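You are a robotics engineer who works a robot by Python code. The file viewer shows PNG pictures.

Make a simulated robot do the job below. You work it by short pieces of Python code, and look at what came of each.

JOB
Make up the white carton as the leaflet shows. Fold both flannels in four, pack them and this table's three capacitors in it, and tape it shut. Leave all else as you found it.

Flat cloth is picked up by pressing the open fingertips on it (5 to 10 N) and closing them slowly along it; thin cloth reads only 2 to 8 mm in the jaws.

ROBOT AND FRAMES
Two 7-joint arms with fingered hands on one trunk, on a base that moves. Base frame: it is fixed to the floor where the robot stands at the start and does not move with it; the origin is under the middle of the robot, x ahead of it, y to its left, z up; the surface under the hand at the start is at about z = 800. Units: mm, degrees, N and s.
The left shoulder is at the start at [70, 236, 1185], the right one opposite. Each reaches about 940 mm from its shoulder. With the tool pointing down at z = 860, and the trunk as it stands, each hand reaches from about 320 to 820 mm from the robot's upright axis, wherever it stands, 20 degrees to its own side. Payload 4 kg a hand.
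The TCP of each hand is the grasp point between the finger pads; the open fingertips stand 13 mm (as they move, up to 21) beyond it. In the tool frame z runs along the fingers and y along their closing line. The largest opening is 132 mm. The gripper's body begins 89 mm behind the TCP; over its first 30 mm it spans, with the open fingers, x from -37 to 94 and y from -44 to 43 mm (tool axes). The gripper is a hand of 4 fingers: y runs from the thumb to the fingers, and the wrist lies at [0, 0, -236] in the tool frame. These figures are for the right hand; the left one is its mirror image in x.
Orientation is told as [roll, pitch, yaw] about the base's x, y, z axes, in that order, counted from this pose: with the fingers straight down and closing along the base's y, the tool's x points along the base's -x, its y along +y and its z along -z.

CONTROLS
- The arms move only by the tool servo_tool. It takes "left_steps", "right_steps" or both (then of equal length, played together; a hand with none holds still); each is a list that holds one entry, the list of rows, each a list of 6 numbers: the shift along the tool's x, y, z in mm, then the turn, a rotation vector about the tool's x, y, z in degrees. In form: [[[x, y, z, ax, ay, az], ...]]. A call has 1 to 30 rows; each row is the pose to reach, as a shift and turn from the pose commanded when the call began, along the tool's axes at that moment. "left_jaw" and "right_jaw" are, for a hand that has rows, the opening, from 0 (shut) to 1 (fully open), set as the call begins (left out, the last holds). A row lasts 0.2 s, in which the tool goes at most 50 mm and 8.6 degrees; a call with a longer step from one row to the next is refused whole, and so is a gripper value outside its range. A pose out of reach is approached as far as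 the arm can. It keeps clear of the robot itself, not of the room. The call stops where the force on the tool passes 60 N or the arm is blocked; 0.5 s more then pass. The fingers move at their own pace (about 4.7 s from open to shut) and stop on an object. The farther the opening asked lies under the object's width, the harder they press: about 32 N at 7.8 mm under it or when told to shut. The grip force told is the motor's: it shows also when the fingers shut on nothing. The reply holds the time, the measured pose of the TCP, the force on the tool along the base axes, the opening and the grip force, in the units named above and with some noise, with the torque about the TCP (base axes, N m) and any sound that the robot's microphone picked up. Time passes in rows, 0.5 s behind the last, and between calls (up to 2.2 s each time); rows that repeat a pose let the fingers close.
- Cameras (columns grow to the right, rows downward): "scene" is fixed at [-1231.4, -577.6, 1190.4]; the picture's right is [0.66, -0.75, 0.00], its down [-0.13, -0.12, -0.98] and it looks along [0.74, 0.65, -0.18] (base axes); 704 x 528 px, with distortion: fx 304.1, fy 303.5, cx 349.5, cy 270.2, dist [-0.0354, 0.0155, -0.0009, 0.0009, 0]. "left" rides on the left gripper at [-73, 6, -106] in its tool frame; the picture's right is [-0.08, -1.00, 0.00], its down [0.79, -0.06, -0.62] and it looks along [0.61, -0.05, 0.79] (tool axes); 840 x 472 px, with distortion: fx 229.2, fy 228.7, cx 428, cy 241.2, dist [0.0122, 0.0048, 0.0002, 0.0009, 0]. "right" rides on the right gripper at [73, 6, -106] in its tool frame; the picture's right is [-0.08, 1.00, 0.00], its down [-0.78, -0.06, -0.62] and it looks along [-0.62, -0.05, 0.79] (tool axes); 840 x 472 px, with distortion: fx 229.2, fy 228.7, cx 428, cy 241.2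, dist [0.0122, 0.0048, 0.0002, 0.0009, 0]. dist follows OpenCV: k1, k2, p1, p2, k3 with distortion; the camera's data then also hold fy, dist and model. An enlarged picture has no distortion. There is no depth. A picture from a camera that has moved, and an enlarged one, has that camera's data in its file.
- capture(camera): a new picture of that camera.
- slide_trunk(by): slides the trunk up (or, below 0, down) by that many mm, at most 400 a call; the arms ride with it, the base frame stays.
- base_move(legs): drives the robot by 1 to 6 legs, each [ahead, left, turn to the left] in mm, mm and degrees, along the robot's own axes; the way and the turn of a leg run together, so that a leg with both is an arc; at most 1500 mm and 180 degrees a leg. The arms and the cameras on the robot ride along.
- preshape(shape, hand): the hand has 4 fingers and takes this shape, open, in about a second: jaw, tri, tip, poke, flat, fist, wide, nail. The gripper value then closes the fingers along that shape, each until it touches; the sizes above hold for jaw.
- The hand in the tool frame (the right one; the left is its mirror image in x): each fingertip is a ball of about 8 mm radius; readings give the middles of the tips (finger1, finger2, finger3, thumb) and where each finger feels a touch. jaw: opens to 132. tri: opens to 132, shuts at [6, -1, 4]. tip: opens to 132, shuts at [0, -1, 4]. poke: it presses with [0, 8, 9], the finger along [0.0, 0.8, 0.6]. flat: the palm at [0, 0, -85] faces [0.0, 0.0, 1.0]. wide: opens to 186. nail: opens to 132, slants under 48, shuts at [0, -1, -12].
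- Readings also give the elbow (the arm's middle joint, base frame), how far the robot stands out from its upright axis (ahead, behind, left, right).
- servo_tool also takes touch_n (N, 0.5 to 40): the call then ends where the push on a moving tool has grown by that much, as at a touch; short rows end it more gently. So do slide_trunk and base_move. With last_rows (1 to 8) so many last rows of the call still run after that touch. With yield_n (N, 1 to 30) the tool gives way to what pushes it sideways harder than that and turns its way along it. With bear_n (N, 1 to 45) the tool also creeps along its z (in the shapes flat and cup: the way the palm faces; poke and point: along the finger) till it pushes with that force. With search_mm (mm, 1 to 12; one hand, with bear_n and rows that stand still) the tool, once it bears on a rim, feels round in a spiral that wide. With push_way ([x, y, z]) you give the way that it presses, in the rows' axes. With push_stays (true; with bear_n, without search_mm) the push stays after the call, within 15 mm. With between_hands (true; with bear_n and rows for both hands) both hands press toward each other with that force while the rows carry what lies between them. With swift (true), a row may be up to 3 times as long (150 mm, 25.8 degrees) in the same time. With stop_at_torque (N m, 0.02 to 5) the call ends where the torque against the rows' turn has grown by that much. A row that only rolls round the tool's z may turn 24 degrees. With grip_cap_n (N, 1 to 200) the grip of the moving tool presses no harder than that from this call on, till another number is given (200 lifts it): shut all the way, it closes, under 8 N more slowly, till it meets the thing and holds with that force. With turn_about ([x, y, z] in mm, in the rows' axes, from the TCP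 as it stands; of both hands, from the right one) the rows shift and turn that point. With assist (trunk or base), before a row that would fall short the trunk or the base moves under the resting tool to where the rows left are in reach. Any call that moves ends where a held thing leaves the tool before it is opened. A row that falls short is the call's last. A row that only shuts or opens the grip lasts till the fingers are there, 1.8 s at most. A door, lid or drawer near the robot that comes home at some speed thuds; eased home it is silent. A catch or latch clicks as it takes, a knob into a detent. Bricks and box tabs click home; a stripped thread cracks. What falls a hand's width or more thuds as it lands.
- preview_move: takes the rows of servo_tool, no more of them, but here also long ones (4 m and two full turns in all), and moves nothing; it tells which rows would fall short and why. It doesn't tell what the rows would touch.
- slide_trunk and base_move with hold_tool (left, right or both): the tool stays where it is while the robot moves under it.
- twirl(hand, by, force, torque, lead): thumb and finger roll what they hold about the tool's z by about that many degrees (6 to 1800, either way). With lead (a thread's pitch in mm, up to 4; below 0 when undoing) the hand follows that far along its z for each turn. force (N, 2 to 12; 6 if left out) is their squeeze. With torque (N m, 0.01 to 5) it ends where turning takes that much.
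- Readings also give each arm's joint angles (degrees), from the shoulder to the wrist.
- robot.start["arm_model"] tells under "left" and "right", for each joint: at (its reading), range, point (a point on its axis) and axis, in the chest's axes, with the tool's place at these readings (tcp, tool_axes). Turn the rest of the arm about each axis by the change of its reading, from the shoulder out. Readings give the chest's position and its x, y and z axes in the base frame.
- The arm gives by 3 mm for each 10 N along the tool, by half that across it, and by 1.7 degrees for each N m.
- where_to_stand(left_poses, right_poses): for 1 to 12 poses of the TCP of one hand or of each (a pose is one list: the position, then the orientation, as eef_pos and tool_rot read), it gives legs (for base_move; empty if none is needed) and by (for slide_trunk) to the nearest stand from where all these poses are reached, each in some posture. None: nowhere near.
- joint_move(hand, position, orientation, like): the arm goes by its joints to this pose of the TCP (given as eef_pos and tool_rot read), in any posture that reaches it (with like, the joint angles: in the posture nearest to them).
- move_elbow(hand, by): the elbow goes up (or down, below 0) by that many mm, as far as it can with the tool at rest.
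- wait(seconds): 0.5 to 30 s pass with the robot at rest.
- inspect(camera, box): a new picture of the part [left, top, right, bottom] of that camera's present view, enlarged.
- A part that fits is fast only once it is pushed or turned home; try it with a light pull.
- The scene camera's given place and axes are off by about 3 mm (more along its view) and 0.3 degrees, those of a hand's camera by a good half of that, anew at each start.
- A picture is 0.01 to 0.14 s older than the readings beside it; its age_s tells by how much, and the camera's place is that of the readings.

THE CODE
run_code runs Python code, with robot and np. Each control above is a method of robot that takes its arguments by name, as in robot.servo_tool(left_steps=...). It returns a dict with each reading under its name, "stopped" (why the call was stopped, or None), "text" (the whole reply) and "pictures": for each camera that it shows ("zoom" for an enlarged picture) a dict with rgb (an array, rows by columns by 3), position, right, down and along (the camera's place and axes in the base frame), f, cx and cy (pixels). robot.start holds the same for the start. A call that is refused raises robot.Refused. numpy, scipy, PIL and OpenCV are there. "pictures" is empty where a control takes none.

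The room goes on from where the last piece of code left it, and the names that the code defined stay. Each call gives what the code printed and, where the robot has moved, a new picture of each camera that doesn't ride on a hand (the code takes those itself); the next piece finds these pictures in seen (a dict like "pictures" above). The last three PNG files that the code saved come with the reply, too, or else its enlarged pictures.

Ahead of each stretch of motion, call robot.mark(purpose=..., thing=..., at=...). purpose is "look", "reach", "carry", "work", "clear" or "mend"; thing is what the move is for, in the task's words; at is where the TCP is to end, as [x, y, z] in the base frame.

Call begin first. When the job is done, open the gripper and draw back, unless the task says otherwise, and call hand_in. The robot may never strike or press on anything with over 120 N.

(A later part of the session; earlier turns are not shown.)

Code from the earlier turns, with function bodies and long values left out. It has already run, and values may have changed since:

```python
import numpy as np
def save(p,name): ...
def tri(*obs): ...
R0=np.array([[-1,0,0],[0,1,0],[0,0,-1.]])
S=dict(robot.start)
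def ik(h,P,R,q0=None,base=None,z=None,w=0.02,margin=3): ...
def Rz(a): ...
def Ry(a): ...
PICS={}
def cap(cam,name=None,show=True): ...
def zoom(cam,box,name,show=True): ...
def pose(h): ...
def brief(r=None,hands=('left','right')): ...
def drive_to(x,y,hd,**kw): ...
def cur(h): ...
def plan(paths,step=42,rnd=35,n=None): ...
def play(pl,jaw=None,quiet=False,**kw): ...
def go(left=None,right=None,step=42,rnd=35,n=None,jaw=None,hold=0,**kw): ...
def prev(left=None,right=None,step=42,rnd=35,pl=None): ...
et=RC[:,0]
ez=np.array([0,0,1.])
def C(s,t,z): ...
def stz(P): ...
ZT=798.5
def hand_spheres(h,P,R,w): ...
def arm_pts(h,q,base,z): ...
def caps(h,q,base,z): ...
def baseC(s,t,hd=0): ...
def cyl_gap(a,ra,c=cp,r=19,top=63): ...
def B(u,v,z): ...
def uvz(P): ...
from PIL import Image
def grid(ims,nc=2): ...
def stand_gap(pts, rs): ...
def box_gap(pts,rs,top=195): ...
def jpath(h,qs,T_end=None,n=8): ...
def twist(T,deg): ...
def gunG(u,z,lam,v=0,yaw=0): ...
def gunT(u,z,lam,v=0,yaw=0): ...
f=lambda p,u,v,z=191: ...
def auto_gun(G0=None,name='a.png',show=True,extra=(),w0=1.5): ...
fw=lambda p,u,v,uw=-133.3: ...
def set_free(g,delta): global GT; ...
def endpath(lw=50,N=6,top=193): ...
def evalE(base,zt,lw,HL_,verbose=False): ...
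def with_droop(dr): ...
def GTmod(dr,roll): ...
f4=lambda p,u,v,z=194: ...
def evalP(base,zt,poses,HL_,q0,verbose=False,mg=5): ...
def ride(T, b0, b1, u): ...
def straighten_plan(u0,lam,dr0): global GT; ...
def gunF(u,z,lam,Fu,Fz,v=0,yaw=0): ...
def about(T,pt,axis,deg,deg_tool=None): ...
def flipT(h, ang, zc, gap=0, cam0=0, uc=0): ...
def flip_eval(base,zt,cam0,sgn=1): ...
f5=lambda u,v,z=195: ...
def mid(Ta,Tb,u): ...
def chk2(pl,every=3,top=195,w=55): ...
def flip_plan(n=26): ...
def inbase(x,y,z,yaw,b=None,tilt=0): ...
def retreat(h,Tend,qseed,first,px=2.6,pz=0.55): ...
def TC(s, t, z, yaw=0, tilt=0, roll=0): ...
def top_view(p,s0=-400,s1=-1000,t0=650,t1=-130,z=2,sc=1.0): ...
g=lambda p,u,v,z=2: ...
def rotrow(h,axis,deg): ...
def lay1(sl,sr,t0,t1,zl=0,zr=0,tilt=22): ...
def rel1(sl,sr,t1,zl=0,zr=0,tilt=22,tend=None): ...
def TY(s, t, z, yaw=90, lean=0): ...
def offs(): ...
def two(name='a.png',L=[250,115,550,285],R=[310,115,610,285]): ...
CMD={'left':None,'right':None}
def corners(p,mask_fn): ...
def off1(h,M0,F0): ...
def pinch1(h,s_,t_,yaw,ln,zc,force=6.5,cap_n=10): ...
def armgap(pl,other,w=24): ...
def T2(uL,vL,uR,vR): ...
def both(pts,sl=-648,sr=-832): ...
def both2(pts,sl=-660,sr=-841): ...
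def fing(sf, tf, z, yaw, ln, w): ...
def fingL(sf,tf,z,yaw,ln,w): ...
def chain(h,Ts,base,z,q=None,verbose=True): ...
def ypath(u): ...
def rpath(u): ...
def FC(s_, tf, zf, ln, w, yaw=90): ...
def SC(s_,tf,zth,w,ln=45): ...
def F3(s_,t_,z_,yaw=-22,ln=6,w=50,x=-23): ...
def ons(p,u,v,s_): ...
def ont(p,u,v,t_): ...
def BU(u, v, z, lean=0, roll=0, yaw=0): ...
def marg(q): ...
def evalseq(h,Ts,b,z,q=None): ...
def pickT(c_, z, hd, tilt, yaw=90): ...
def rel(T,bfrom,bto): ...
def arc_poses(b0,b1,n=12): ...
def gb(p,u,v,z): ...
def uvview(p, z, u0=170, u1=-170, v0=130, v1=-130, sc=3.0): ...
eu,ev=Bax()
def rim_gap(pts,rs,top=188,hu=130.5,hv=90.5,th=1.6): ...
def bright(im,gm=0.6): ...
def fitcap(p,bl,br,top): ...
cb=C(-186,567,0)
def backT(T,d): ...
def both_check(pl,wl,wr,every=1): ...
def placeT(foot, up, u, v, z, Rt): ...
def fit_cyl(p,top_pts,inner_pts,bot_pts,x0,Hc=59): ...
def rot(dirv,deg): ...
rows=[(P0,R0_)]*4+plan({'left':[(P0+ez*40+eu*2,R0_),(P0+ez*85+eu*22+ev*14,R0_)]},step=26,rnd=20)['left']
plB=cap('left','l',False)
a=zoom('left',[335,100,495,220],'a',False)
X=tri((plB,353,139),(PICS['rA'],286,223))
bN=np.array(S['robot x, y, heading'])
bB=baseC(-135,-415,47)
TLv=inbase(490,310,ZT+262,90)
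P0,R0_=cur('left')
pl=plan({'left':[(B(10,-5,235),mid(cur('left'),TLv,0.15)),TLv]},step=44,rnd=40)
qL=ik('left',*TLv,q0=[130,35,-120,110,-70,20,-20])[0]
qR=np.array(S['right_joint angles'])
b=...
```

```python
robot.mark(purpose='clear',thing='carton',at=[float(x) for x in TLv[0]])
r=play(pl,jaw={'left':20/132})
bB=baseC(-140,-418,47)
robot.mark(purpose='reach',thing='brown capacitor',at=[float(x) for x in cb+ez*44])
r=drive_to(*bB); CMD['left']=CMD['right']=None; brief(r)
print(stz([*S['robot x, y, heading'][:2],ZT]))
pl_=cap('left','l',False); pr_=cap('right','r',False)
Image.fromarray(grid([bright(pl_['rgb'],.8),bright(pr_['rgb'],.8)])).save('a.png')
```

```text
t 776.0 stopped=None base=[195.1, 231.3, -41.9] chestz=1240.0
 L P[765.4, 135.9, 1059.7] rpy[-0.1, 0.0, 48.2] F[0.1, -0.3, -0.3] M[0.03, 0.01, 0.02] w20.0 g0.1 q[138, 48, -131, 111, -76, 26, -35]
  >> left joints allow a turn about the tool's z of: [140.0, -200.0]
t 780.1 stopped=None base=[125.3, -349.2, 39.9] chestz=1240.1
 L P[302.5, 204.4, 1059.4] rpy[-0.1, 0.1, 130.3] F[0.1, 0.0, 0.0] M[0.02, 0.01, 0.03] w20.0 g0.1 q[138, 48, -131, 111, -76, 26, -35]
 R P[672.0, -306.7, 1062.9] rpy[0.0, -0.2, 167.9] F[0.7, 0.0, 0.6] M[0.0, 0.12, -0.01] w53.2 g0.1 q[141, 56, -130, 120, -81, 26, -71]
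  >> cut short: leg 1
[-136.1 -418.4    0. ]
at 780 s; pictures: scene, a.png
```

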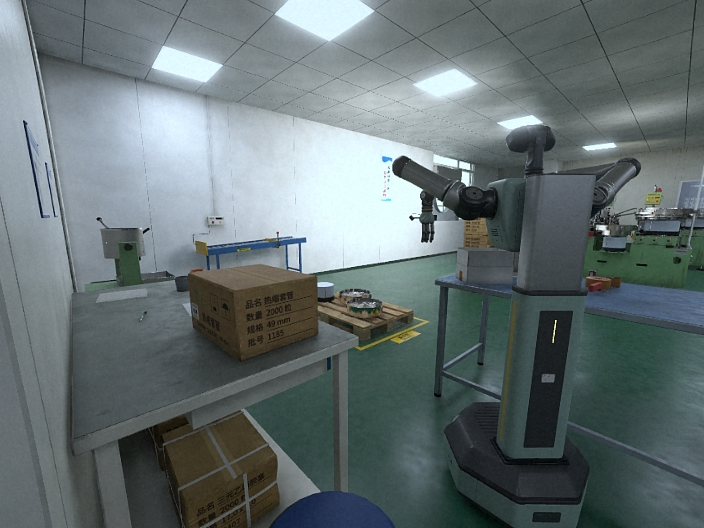

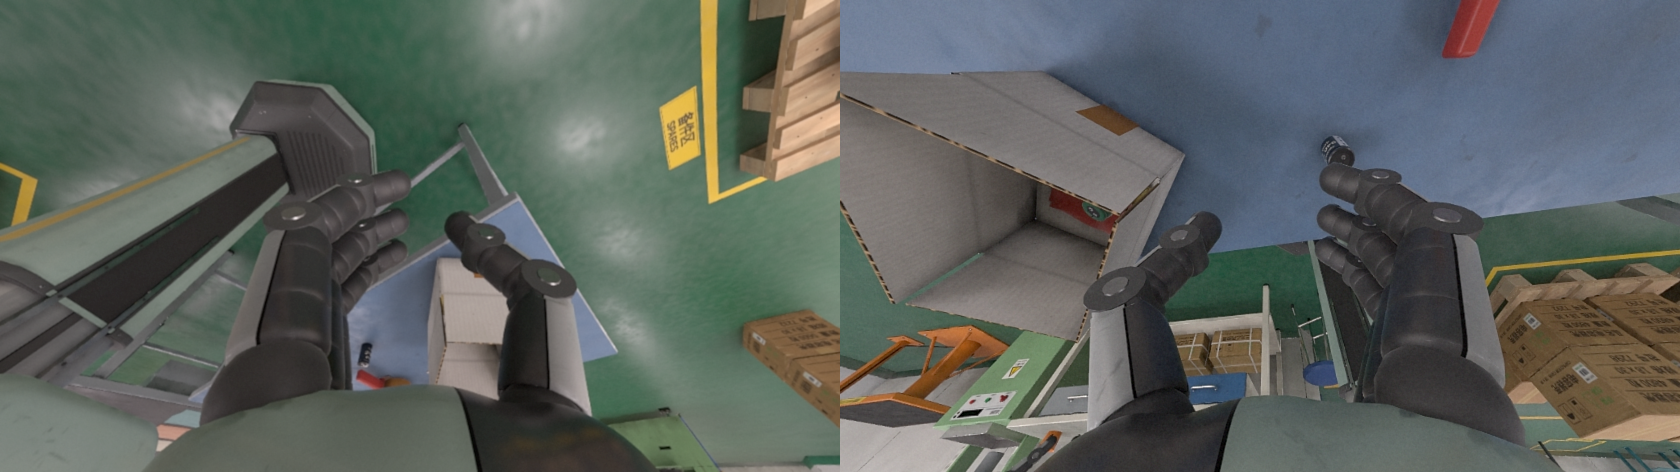

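```python
print(r['text'])
a=zoom('right',[468,122,528,177],'a',False); b=zoom('right',[195,175,295,245],'b',False)
Image.fromarray(grid([bright(a['rgb']),bright(b['rgb'])])).save('a.png')
z=zoom('scene',[430,380,620,528],'c',True)
```

```text
t: 780.1
left_eef_pos: [302.5, 204.4, 1059.4]
left_tool_rot: [-0.1, 0.1, 130.3]
left_force: [0.1, 0.0, 0.0]
left_moment: [0.02, 0.01, 0.03]
left_width: 20.0
left_gripper_force: 0.1
left_shape: jaw
left_fingertips: [[-22.9, 17.8, 5.0], [-0.1, 17.6, 5.0], [22.3, 17.9, 5.1], [0.2, -20.1, 3.9]]
left_joint angles: [137.5, 48.0, -131.1, 110.8, -76.5, 26.5, -35.2]
left_elbow: [12.0, 180.2, 1410.8]
right_eef_pos: [672.0, -306.7, 1062.9]
right_tool_rot: [0.0, -0.2, 167.9]
right_force: [0.7, 0.0, 0.6]
right_moment: [0.0, 0.12, -0.01]
right_width: 53.2
right_gripper_force: 0.1
right_shape: jaw
right_fingertips: [[23.3, 35.2, 5.2], [0.3, 34.3, 4.6], [-23.5, 35.3, 4.7], [0.3, -35.6, 3.7]]
right_joint angles: [141.3, 55.7, -129.6, 120.0, -81.2, 25.5, -71.1]
right_elbow: [623.0, -595.0, 1396.1]
trunk travel left (down, up): [-720.0, 220.0]
robot x, y, heading: [125.3, -349.2, 39.9]
stands out: [550.0, 290.0, 570.0, 590.0]
chest position: [128.8, -345.6, 1240.1]
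chest axes: [[0.7635, 0.6458, -0.0031], [-0.6458, 0.7635, -0.0006], [0.002, 0.0025, 1.0]]
cut short: leg 1
at 780 s; pictures: a.png, c.png
```

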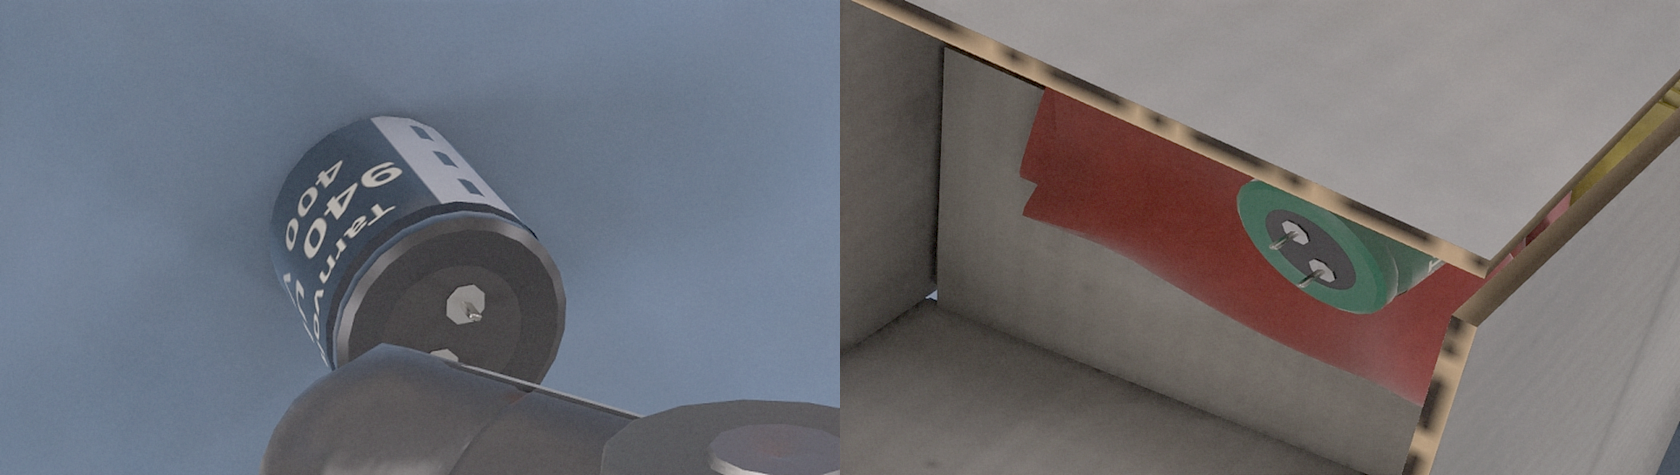

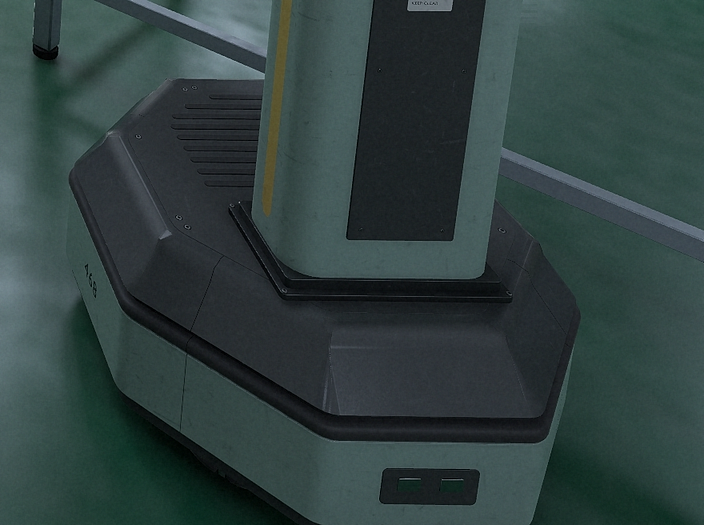

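```python
print('green top',[gb(b,470,250,z_) for z_ in(66,70,74)], uvz(tri((b,470,250),(plB,427,184))[0]))
print('black',fitcap(a,(272,235),(445,128),(455,333)),[g(a,455,333,z_) for z_ in(50,55,60)])
bN=np.array(S['robot x, y, heading']); zN=1240
print(stz(arm_pts('right',np.array(S['right_joint angles']),bN,zN)[0]))
for hd in (-8,-2,4):
  for tl in (24,27):
    Gb=pickT(cb,41,hd,tl,180); Gb=(Gb[0]-4.5*Gb[1][:,2],Gb[1])
    print(hd,tl,chain('right',[backT(Gb,95),Gb],bN,zN),round(stand_gap(*hand_spheres('right',*Gb,56))),round(stand_gap(*hand_spheres('right',*backT(Gb,95),56))))
```

```text
green top [array([ -4.7, -16.1,  66. ]), array([ -8.6, -17.7,  70. ]), array([-12.5, -19.3,  74. ])] [ -9.1 -19.5  71.1]
black (array([-116.6,   76.3,    1. ]), array([ 618.5, -392.3,  799.5]), np.float64(33.1), np.float64(75.6), np.float64(2.0)) [array([-121.7,   65.2,   50. ]), array([-120.4,   67.2,   55. ]), array([-119. ,   69.1,   60. ])]
[-244.3 -198.6  442.2]
-8 24 [(0, 279, 491, [109, 54, -144, 50, -52, 13, -121]), (2, 249, 363, [79, 40, -144, 11, -37, 35, -117])] 39 40
-8 27 [(0, 283, 495, [112, 57, -144, 57, -50, 6, -119]), (0, 263, 403, [87, 45, -144, 28, -37, 22, -116])] 36 37
-2 24 [(0, 283, 492, [111, 57, -144, 52, -50, 12, -128]), (0, 258, 383, [82, 43, -144, 18, -35, 32, -122])] 49 45
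-2 27 [(0, 288, 494, [113, 60, -144, 59, -49, 6, -126]), (0, 268, 411, [88, 48, -144, 31, -34, 21, -121])] 48 43
4 24 [(0, 287, 492, [112, 59, -144, 53, -48, 13, -135]), (0, 264, 393, [84, 46, -144, 23, -32, 31, -127])] 51 50
4 27 [(0, 293, 493, [114, 62, -144, 60, -47, 6, -134]), (0, 272, 414, [89, 50, -142, 33, -32, 22, -128])] 51 49
at 780 s; pictures: none, as the robot has not moved
```

```python
Gb=pickT(cb,41,1,26,180); Gb=(Gb[0]-4.5*Gb[1][:,2],Gb[1]); pre=backT(Gb,90)
pl=plan({'right':[(C(-185,270,225),mid(cur('right'),pre,0.5)),pre]},step=46,rnd=60)
both_check(pl,20,56,every=1)
r_=prev(pl=pl)
```

```text
0 r [-257 -181  262] e0 st179 rim129 low248 gap 532
1 r [-290 -183  256] e0 st165 rim153 low241 gap 562
2 r [-333 -186  248] e8 st145 rim188 low232 gap 601
3 r [-376 -190  240] e35 st128 rim226 low224 gap 628
4 r [-419 -192  232] e53 st118 rim264 low215 gap 639
5 r [-460 -185  221] e50 st91 rim296 low203 gap 644
6 r [-497 -165  207] e26 st62 rim322 low187 gap 647
7 r [-527 -138  191] e0 st37 rim346 low171 gap 647
8 r [-558 -110  175] e0 st29 rim364 low154 gap 643
9 r [-588  -83  159] e0 st35 rim385 low138 gap 638
10 r [-619  -56  143] e0 st40 rim406 low121 gap 632
11 r [-642  -35  131] e0 st45 rim413 low109 gap 627
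12 r [-652  -26  126] e0 st46 rim413 low103 gap 624
{'left': [137, 47, -131, 110, -76, 27, -35], 'right': [112, 60, -144, 57, -48, 8, -131]}
right hand would fall short: row 4, 5, 6, 7, 8 (row 4: joint 3, 5 at its end (1 is at the shoulder); short by 21.0 mm and 1.0 degrees; another posture of the arm reaches the last pose; with assist the robot looks for a place from which the rows are in reach)
right fingertips at the last pose, as now bent (base frame): [[1075.0, -557.0, 930.0], [1054.0, -554.0, 919.0], [1034.0, -552.0, 909.0], [1062.0, -484.0, 920.0]]
at 780 s; pictures: scene
```

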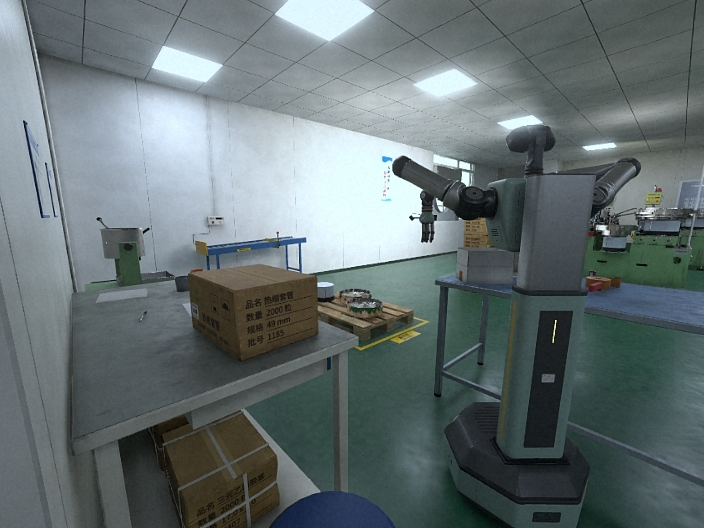

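```python
pl=plan({'right':[(C(-130,190,180),mid(cur('right'),pre,0.6)),(C(-205,330,135),mid(cur('right'),pre,0.95)),pre]},step=46,rnd=60)
both_check(pl,20,56,every=1)
r_=prev(pl=pl)
```

```text
0 r [-255 -183  256] e0 st180 rim125 low241 gap 530
1 r [-283 -189  237] e0 st168 rim142 low221 gap 555
2 r [-319 -198  212] e0 st152 rim170 low194 gap 578
3 r [-358 -203  189] e12 st134 rim198 low170 gap 598
4 r [-399 -200  171] e19 st114 rim231 low151 gap 629
5 r [-442 -190  158] e13 st88 rim266 low137 gap 652
6 r [-484 -179  146] e0 st63 rim302 low124 gap 657
7 r [-523 -158  137] e0 st48 rim331 low114 gap 656
8 r [-558 -129  132] e0 st43 rim355 low110 gap 652
9 r [-588  -96  130] e0 st43 rim373 low107 gap 645
10 r [-619  -62  128] e0 st44 rim395 low105 gap 636
11 r [-641  -37  127] e0 st46 rim410 low104 gap 628
12 r [-652  -26  126] e0 st46 rim413 low103 gap 624
{'left': [137, 47, -131, 110, -76, 27, -35], 'right': [112, 61, -143, 57, -48, 8, -131]}
right hand would fall short: row 5, 6 (row 5: joint 3, 5 at its end (1 is at the shoulder); short by 20.0 mm and 2.0 degrees; another posture of the arm reaches the last pose; with assist the robot looks for a place from which the rows are in reach)
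right fingertips at the last pose, as now bent (base frame): [[1075.0, -557.0, 930.0], [1054.0, -554.0, 919.0], [1034.0, -552.0, 909.0], [1062.0, -484.0, 920.0]]
at 780 s; pictures: scene
```

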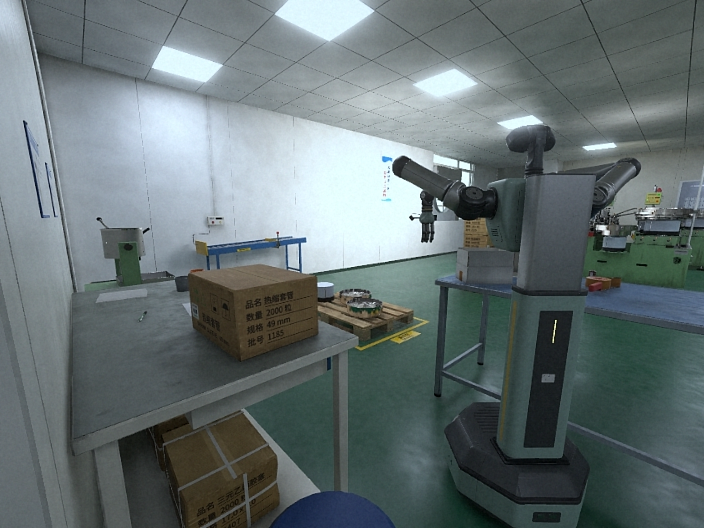

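```python
qpre=ik('right',*pre,q0=[112,60,-140,57,-50,8,-131],margin=6)[0]; print(qpre.round())
q0=np.array(S['right_joint angles'])
for dq2 in (0,10,16):
    qm=(q0+qpre)/2+[-4,dq2,-2,4,0,0,0]
    wp=jpath('right',[qm,qpre],pre,n=4)
    pl=plan({'right':wp},step=46,rnd=40)
    print(dq2,[(stz(T[0]).round().astype(int).tolist(),round(stand_gap(*hand_spheres('right',*T,56)))) for T in pl['right'][::2]])
qm=(q0+qpre)/2+[-4,12,-2,4,0,0,0]; pl=plan({'right':jpath('right',[qm,qpre],pre,n=4)},step=46,rnd=40)
both_check(pl,20,56,every=2); r_=prev(pl=pl)
```

```text
[ 111.   61. -141.   56.  -49.    7. -132.]
0 [([-20, 130, 255], 169), ([-11, 190, 205], 89), ([-27, 259, 149], 11), ([-53, 341, 127], -18), ([-95, 421, 120], -34), ([-152, 491, 122], 9), ([-187, 526, 126], 46)]
10 [([-23, 130, 254], 169), ([-26, 188, 202], 88), ([-58, 248, 145], 19), ([-92, 321, 111], 9), ([-121, 405, 107], -10), ([-162, 484, 116], 18), ([-187, 526, 126], 46)]
16 [([-24, 130, 254], 168), ([-34, 187, 200], 87), ([-74, 244, 141], 28), ([-118, 308, 100], 21), ([-141, 396, 98], -8), ([-170, 481, 112], 26), ([-187, 526, 126], 46)]
0 r [-250 -171  254] e0 st168 rim115 low239 gap 528
2 r [-296 -136  201] e0 st88 rim134 low182 gap 584
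4 r [-363 -122  144] e0 st21 rim200 low122 gap 633
6 r [-440 -102  107] e0 st14 rim268 low88 gap 634
8 r [-521  -65  105] e0 st-10 rim330 low82 gap 630
10 r [-606  -37  115] e0 st21 rim398 low92 gap 626
12 r [-652  -26  126] e0 st46 rim413 low103 gap 624
{'left': [137, 47, -131, 110, -76, 27, -35], 'right': [112, 60, -144, 57, -47, 8, -130]}
every row is in reach
right fingertips at the last pose, as now bent (base frame): [[1075.0, -557.0, 930.0], [1054.0, -554.0, 919.0], [1034.0, -552.0, 909.0], [1062.0, -484.0, 920.0]]
at 780 s; pictures: scene
```

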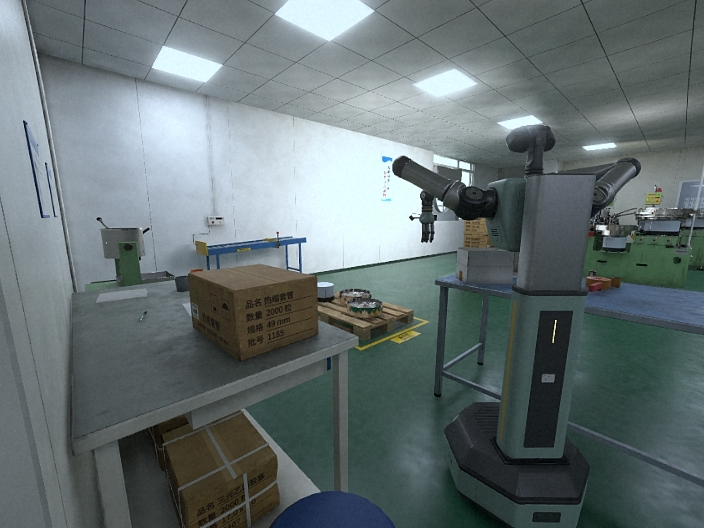

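```python
for (s_,t_,z_) in((-130,190,170),(-190,270,140),(-205,350,130),(-200,430,125)):
    o=[]
    for hd,tl in((0,0),(0,13),(0,26),(-60,15),(60,15),(180,10),(-90,25),(90,25)):
        R=Rz(-7.25+hd)@Ry(-tl)@Rz(-hd)@Rz(180)@R0
        q,e,er=ik('right',C(s_,t_,z_),R,q0=[125,65,-135,95,-65,10,-100],margin=5); o.append(((hd,tl),round(e+3*er),round(marg(q))))
    print((s_,t_,z_),o)
```

```text
(-130, 190, 170) [((0, 0), 20, 5), ((0, 13), 26, 5), ((0, 26), 37, 5), ((-60, 15), 41, 5), ((60, 15), 26, 5), ((180, 10), 20, 5), ((-90, 25), 70, 5), ((90, 25), 0, 5)]
(-190, 270, 140) [((0, 0), 20, 5), ((0, 13), 20, 5), ((0, 26), 1, 5), ((-60, 15), 39, 5), ((60, 15), 0, 5), ((180, 10), 24, 5), ((-90, 25), 71, 5), ((90, 25), 0, 7)]
(-205, 350, 130) [((0, 0), 0, 5), ((0, 13), 0, 8), ((0, 26), 0, 12), ((-60, 15), 0, 5), ((60, 15), 0, 12), ((180, 10), 2, 5), ((-90, 25), 40, 5), ((90, 25), 0, 13)]
(-200, 430, 125) [((0, 0), 0, 5), ((0, 13), 0, 5), ((0, 26), 0, 5), ((-60, 15), 0, 5), ((60, 15), 0, 5), ((180, 10), 23, 5), ((-90, 25), 22, 5), ((90, 25), 0, 5)]
at 780 s; pictures: none, as the robot has not moved
```

```python
def tiltR(hd,tl,yaw=180): return Rz(-7.25+hd)@Ry(-tl)@Rz(-hd)@Rz(yaw)@R0
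viaB=[(C(-115,185,185),tiltR(75,22,178)),(C(-195,300,140),tiltR(48,26,180))]
pl=plan({'right':viaB+[pre]},step=46,rnd=60)
both_check(pl,20,56,every=1)
r_=prev(pl=pl)
```

```text
0 r [-255 -182  255] e0 st178 rim125 low240 gap 534
1 r [-282 -188  236] e0 st160 rim142 low217 gap 568
2 r [-318 -194  210] e0 st138 rim172 low186 gap 615
3 r [-357 -197  188] e0 st122 rim207 low160 gap 659
4 r [-398 -195  170] e0 st115 rim244 low141 gap 662
5 r [-441 -190  156] e0 st90 rim282 low126 gap 662
6 r [-482 -177  145] e0 st64 rim316 low114 gap 662
7 r [-520 -154  138] e0 st46 rim345 low108 gap 661
8 r [-553 -123  135] e0 st45 rim371 low106 gap 657
9 r [-585  -92  132] e0 st44 rim390 low105 gap 651
10 r [-617  -60  129] e0 st45 rim410 low104 gap 642
11 r [-641  -37  127] e0 st46 rim414 low103 gap 633
12 r [-652  -26  126] e0 st46 rim413 low103 gap 628
{'left': [137, 47, -131, 110, -76, 27, -35], 'right': [105, 63, -127, 54, -54, 2, -138]}
every row is in reach
right fingertips at the last pose, as now bent (base frame): [[1075.0, -557.0, 930.0], [1054.0, -554.0, 919.0], [1034.0, -552.0, 909.0], [1062.0, -484.0, 920.0]]
at 780 s; pictures: scene
```

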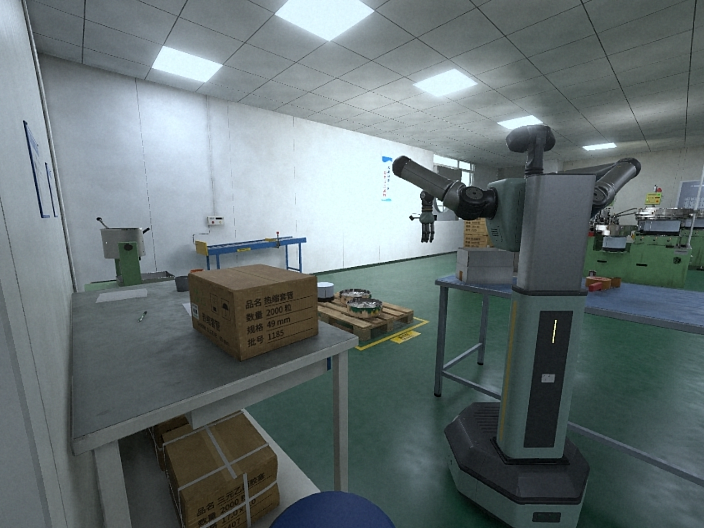

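```python
robot.mark(purpose='reach',thing='brown capacitor',at=[float(x) for x in Gb[0]])
r=play(pl,jaw={'right':58/132})
pr_=cap('right','r',False); save(pr_,'a.png')
```

```text
t 783.8 stopped=None base=[125.4, -349.3, 39.9] chestz=1240.3
 R P[1056.3, -519.3, 923.7] rpy[-0.1, 26.1, 173.8] F[1.0, 0.0, 1.3] M[0.0, 0.25, -0.01] w56.8 g0.0 q[104, 65, -123, 56, -56, -1, -140]
  >> right joints allow a turn about the tool's z of: [340.0, -40.0]
at 784 s; pictures: scene, a.png
```

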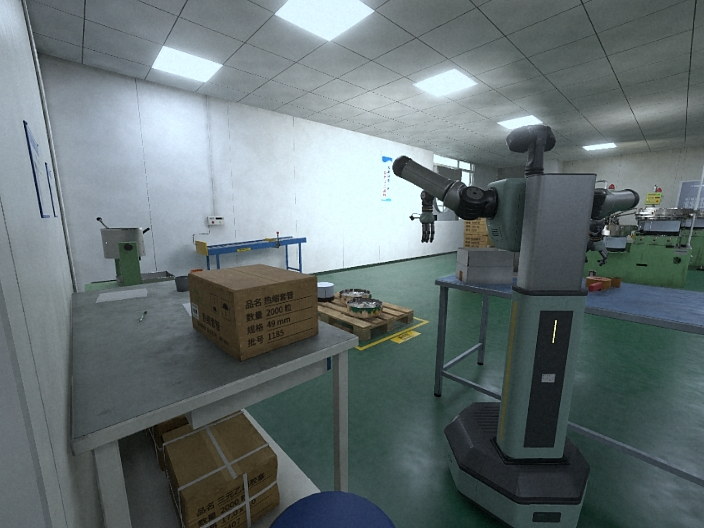

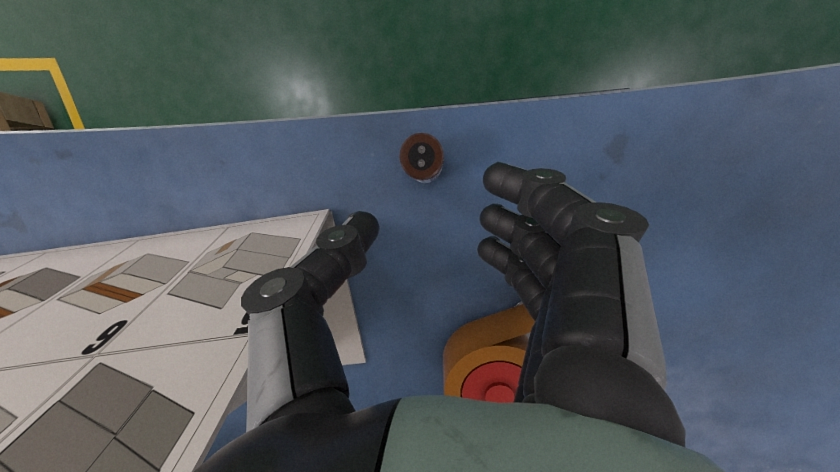

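```python
a=zoom('right',[382,122,462,192],'a',True)
print(stz(a['position']))
```

```text
[-193.1  544.6  253.9]
at 784 s; pictures: a.png
```

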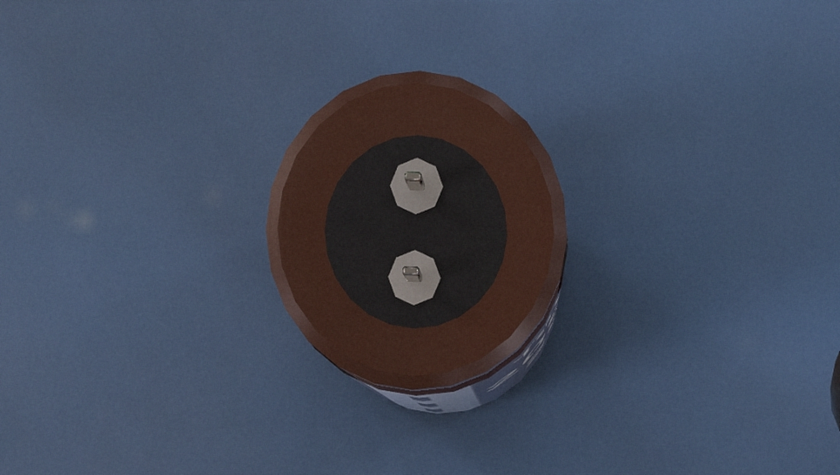

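```python
for z_ in (58,62): print(z_,g(a,416,231,z_),np.linalg.norm(g(a,267,232,z_)-g(a,566,229,z_)).round(1))
print(g(a,440,413,0))
c_=g(a,416,231,61); cb=C(c_[0],c_[1],0)
Gb=pickT(cb,41,1,26,180); Gb=(Gb[0]-4.5*Gb[1][:,2]+0.0*Gb[1][:,1],Gb[1])
pl=plan({'right':[backT(Gb,50),Gb]},step=26,rnd=20)
r_=prev(pl=pl)
r=play(pl)
pr_=cap('right','r',False); save(pr_,'a.png')
```

```text
58 [-182.5  573.8   58. ] 35.7
62 [-182.7  573.2   62. ] 34.9
[-181.6  555.     0. ]
every row is in reach
right fingertips at the last pose, as now bent (base frame): [[1121.0, -560.0, 849.0], [1100.0, -557.0, 839.0], [1080.0, -555.0, 829.0], [1108.0, -483.0, 840.0]]
t 785.4 stopped=None base=[125.4, -349.3, 39.9] chestz=1240.3
 R P[1103.1, -520.8, 843.3] rpy[-0.1, 26.1, 173.7] F[1.0, -0.2, 1.3] M[0.03, 0.26, -0.01] w56.8 g0.1 q[81, 46, -127, 18, -42, 23, -138]
  >> right joints allow a turn about the tool's z of: [310.0, -50.0]
at 785 s; pictures: scene, a.png
```

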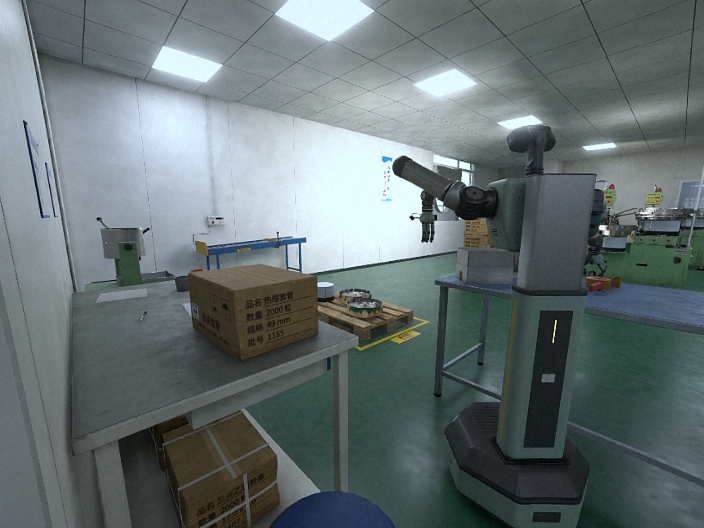

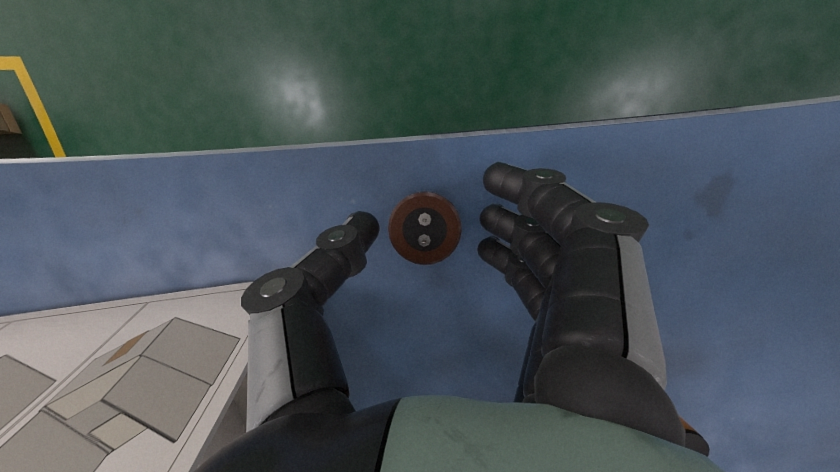

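```python
r=play({'right':[Gb]*2},jaw={'right':0},grip_cap_n=10)
PB,RB_=pose('right'); footB=RB_.T@(cb-PB); upB=RB_.T@ez
RtB=Rz(47.75-1)@RB_; PLb=placeT(footB,upB,-11,43,14,RtB); print(uvz(PLb[0]),rim_gap(*hand_spheres('right',*PLb,46)))
wp=[(PB+ez*55-et*12,RB_),(C(-195,440,135),Rz(8)@RB_),(C(-190,300,150),Rz(40)@RB_),(C(-95,175,205),Rz(66)@RB_),(B(-150,10,268),Rz(52)@RB_),(PLb[0]+ez*205-ev*10,RtB),(PLb[0]+ez*100-ev*3,RtB),(PLb[0]+ez*32,RtB)]
pl=plan({'right':wp},step=46,rnd=50)
both_check(pl,20,35,every=1)
r_=prev(pl=pl)
pr_=cap('right','r',False); save(pr_,'a.png')
```

```text
t 789.3 stopped=None base=[125.4, -349.3, 39.9] chestz=1240.2
 R P[1102.6, -520.7, 843.2] rpy[0.0, 26.1, 173.8] F[1.1, -0.2, 1.4] M[0.04, 0.27, 0.0] w23.2 g6.5 q[82, 46, -126, 19, -42, 22, -139]
  >> left_mean force: [0.21, -0.07, -0.13] | right_mean force: [1.03, 0.02, 1.42] | right_touch: [[18.9, 8.1, 3.6], [-0.6, 16.0, 5.0], [-18.1, 6.4, 12.4], [0.5, -18.1, 3.9]] | right joints allow a turn about the tool's z of: [310.0, -50.0]
[-11.2  42.4  58.7] [83, 63, 12, 19]
0 r [-681    6   60] e0 st50 rim347 low37 gap 604
1 r [-671   -5   88] e0 st50 rim392 low65 gap 618
2 r [-646  -32  113] e0 st49 rim410 low89 gap 633
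3 r [-617  -64  125] e0 st49 rim398 low102 gap 644
4 r [-587  -95  135] e0 st48 rim387 low112 gap 652
5 r [-558 -120  140] e0 st49 rim367 low117 gap 657
6 r [-533 -142  144] e0 st55 rim345 low121 gap 660
7 r [-506 -163  148] e0 st69 rim325 low124 gap 662
8 r [-473 -178  156] e0 st77 rim302 low133 gap 662
9 r [-432 -185  169] e0 st76 rim271 low146 gap 662
10 r [-390 -188  184] e0 st95 rim241 low161 gap 662
11 r [-349 -188  199] e0 st124 rim206 low176 gap 640
12 r [-311 -169  212] e0 st138 rim167 low189 gap 600
13 r [-281 -137  222] e0 st137 rim128 low199 gap 565
14 r [-252 -105  232] e0 st132 rim95 low209 gap 532
15 r [-224  -73  242] e0 st126 rim73 low219 gap 502
16 r [-195  -40  252] e0 st121 rim62 low229 gap 474
17 r [-164   -9  262] e0 st119 rim62 low239 gap 447
18 r [-126   12  266] e0 st128 rim58 low243 gap 413
19 r [-82  21 266] e0 st150 rim58 low243 gap 374
20 r [-39  28 261] e0 st172 rim79 low238 gap 329
21 r [-12  35 228] e0 st181 rim47 low205 gap 296
22 r [-11  38 184] e0 st167 rim20 low161 gap 291
23 r [-11  40 140] e0 st161 rim17 low116 gap 290
24 r [-11  42 106] e0 st160 rim16 low83 gap 294
25 r [-11  42  91] e0 st159 rim15 low68 gap 296
{'left': [137, 47, -131, 110, -76, 27, -36], 'right': [97, 20, -112, 87, -60, -17, -114]}
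every row is in reach
right fingertips at the last pose, as now bent (base frame): [[716.0, 19.0, 894.0], [709.0, -5.0, 885.0], [682.0, -6.0, 875.0], [676.0, 32.0, 886.0]]
at 789 s; pictures: scene, a.png
```

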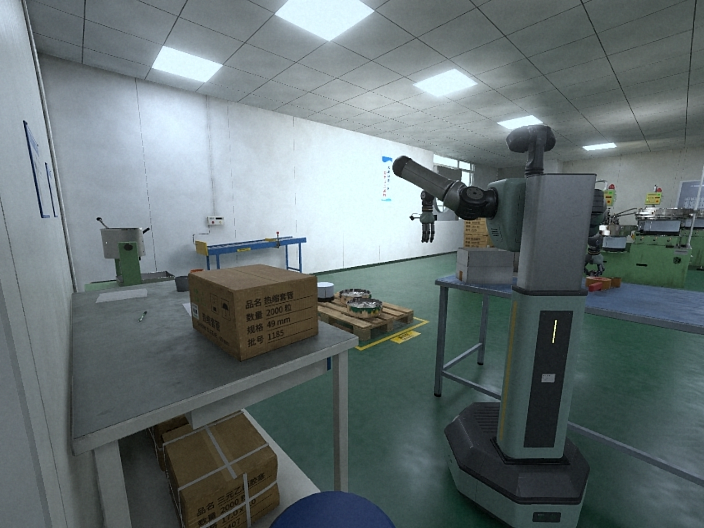

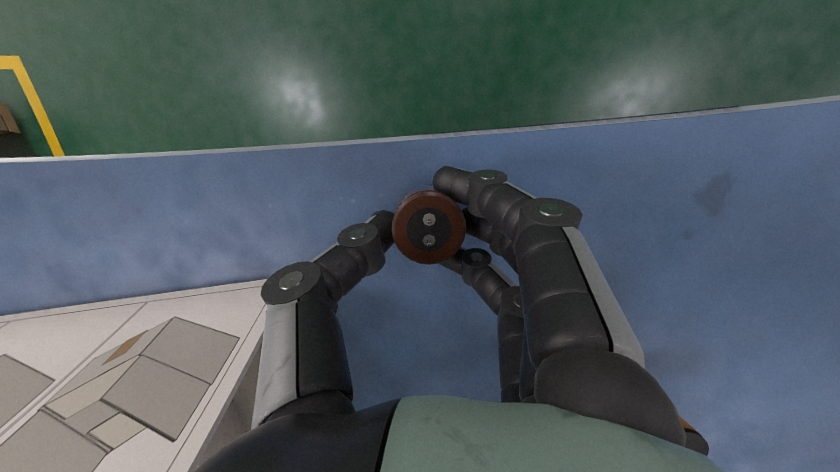

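```python
robot.mark(purpose='carry',thing='brown capacitor',at=[float(x) for x in PLb[0]])
r=play(pl)
pr_=cap('right','r',False)
Image.fromarray(bright(pr_['rgb'])).save('a.png')
Image.fromarray(bright(uvview(pr_,17,140,-140,100,-100,3))).save('b.png')
a=zoom('right',[340,150,520,290],'c',False); Image.fromarray(bright(a['rgb'],.5)).save('c.png')
```

```text
t 795.8 stopped=None base=[125.4, -349.3, 39.9] chestz=1240.0
 R P[692.1, 12.6, 889.8] rpy[-0.2, 26.2, -139.6] F[1.0, -0.2, 0.5] M[-0.03, 0.23, 0.04] w21.2 g10.1 q[98, 20, -114, 89, -59, -16, -112]
  >> right_touch: [[18.1, 5.6, 3.2], [-0.5, 16.6, 4.2], [-16.5, 5.3, 8.9], [0.7, -17.4, 4.5]] | right joints allow a turn about the tool's z of: [300.0, -70.0]
at 796 s; pictures: scene, a.png, b.png, c.png
```

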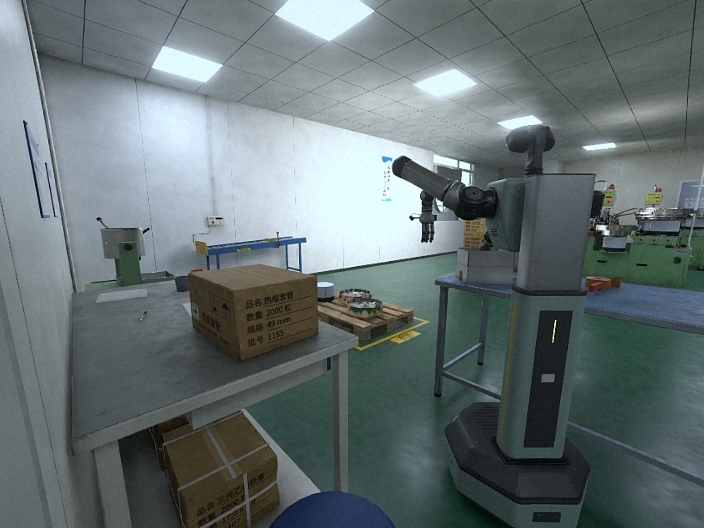

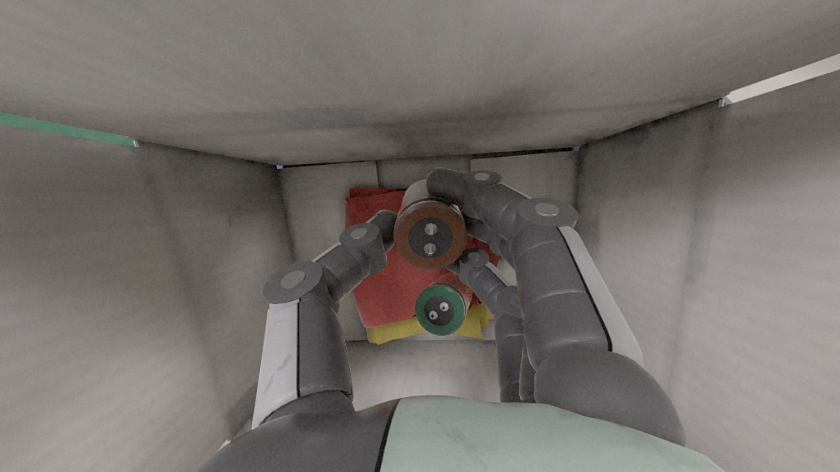

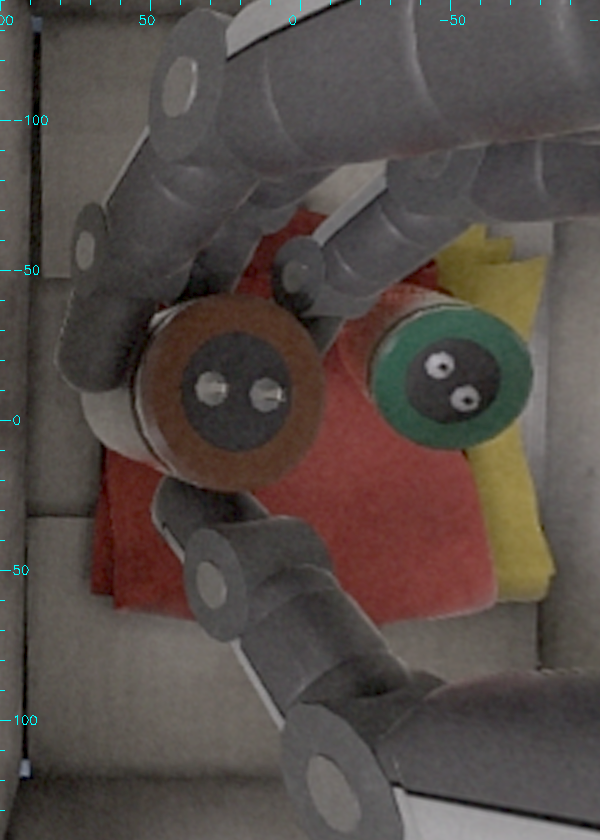

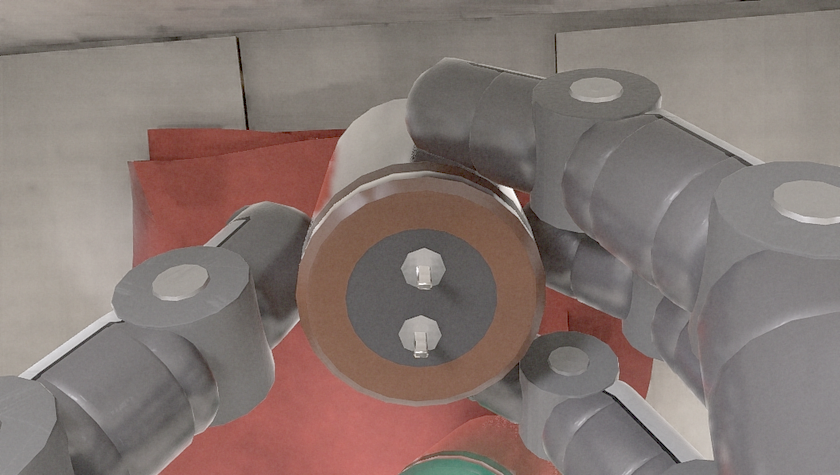

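```python
x,e=fit_cyl(a,[(297,295),(545,287),(420,405)],[(346,297),(497,297),(421,229),(421,367)],[(345,130),(375,106),(405,99)],[-10,38,108,0,-.1])
print(x.round(3),e,'tilt',np.degrees(np.arctan(np.hypot(x[3],x[4]))))
ax=x[3]*eu+x[4]*ev+ez; ax/=np.linalg.norm(ax); Pn,Rn=pose('right')
footB=Rn.T@(B(*x[:3])-ax*60-Pn); upB=Rn.T@ax; print('foot',uvz(B(*x[:3])-ax*60),footB,upB)
print('green top',gb(pr_,440,310,71))
```

```text
[-13.9  39.7 114.7  -0.1  -0.2] [ 0.2  0.4  1.9 -1.  -1.3 -0.1 -1.8 -0.3  0.5 -0. ] tilt 13.495358638715857
foot [-10.8  53.3  56.4] [-6.2 -1.5 35.9] [ 0.2  0.  -1. ]
green top [-15.5 -20.7  71. ]
at 796 s; pictures: none, as the robot has not moved
```

```python
footB=footB-upB*7.5
OFF=-8*eu+4*ev   # where the right arm sees the carton from this stand
Rb2=rot(ev+0.3*eu,8)@Rn
def plB_(z): return (B(-10,41,z)+OFF-Rb2@footB,Rb2)
T=plB_(14); print(uvz(T[0]),rim_gap(*hand_spheres('right',T[0]-OFF,T[1],46)),'rest tilt',(Rb2@upB)@eu,(Rb2@upB)@ev)
hs,hr_=hand_spheres('right',T[0]-OFF,T[1],46); print('gap to green',cyl_gap(hs,hr_,B(-10,-21,0),18,78))
r=go(right=[plB_(38),plB_(22)],n=4,rnd=6)
r=play({'right':[plB_(z_) for z_ in(19.5,17,14.5,12,10,8)]},touch_n=2.0)
print(uvz(pose('right')[0]))
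a=zoom('right',[340,150,520,350],'c',False); Image.fromarray(bright(a['rgb'],.5)).save('c.png')
```

```text
[-18.2  38.7  57.5] [80, 65, 3, 24] rest tilt -0.011684602697887988 -0.09588273995644378
gap to green 19.828983530379382
t 797.1 stopped=None base=[125.4, -349.3, 39.9] chestz=1240.0
 R P[693.2, 3.9, 864.1] rpy[2.4, 18.7, -138.6] F[0.9, 0.0, 0.3] M[-0.03, 0.19, 0.02] w20.0 g9.1 q[96, 16, -115, 81, -62, -8, -116]
  >> right_touch: [[18.3, 5.9, 2.9], [0.3, 16.5, 4.5], [-18.4, 5.1, 9.7], [0.3, -17.1, 3.4]] | right joints allow a turn about the tool's z of: [300.0, -70.0]
t 798.5 stopped=stopped in row 5 (right hand): the force on the tool changed by as much as was asked; the commanded pose now lies on the row's line, as far along as the tool got base=[125.4, -349.3, 39.9] chestz=1240.0
 R P[693.5, 4.7, 858.1] rpy[2.4, 18.7, -138.6] F[0.6, 0.0, 1.8] M[-0.05, 0.18, 0.02] w20.0 g10.0 q[96, 16, -115, 80, -61, -9, -116]
  >> right_touch: [[18.8, 6.6, 3.2], [0.0, 16.8, 4.3], [-18.4, 5.7, 10.7], [-0.3, -17.1, 3.6]] | right joints allow a turn about the tool's z of: [300.0, -70.0] | stopped in row 5 (right hand): the force on the tool changed by as much as was asked; the commanded pose now lies on the row's line, as far along as the tool got
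[-19.3  39.   59.6]
at 799 s; pictures: scene, c.png
```

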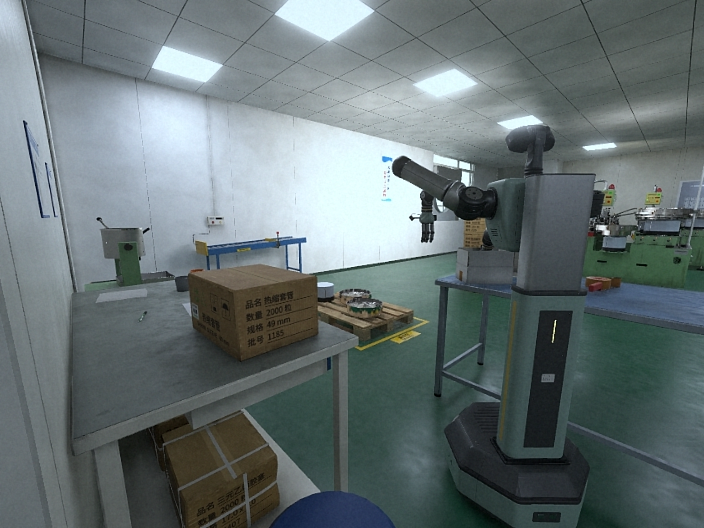

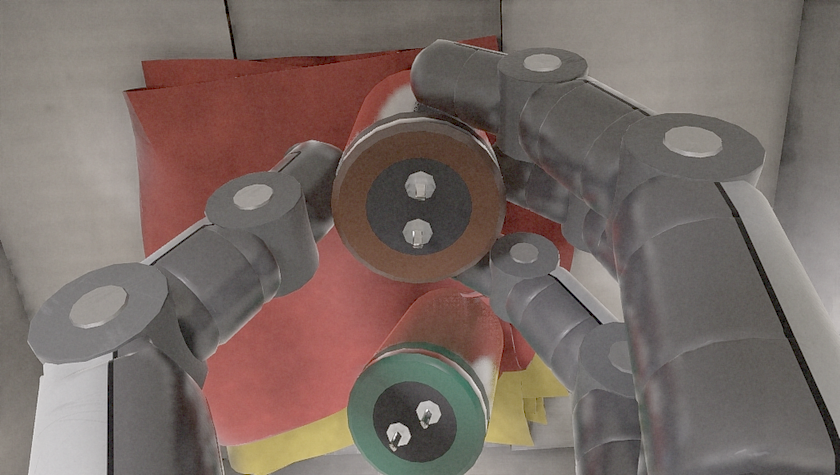

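```python
P0,R0_=pose('right')
robot.mark(purpose='clear',thing='brown capacitor',at=[float(x) for x in P0+ez*85])
rows=[(P0,R0_)]*4+plan({'right':[(P0+ez*40-ev*3,R0_),(P0+ez*90-ev*14,R0_)]},step=28,rnd=20)['right']
r=play({'right':rows},jaw={'right':48/132})
prB=cap('right','r',False)
Image.fromarray(bright(prB['rgb'])).save('a.png')
a=zoom('right',[340,130,520,290],'c',False); Image.fromarray(bright(a['rgb'],.5)).save('c.png')
print(uvz(prB['position']))
```

```text
t 801.7 stopped=None base=[125.4, -349.3, 39.9] chestz=1240.0
 R P[682.5, -4.5, 948.5] rpy[2.3, 18.8, -138.7] F[1.0, 0.1, 0.8] M[-0.05, 0.22, 0.01] w48.0 g0.0 q[104, 19, -110, 88, -70, -4, -112]
  >> right joints allow a turn about the tool's z of: [290.0, -70.0]
[-19.5  58.8 275.3]
at 802 s; pictures: scene, a.png, c.png
```

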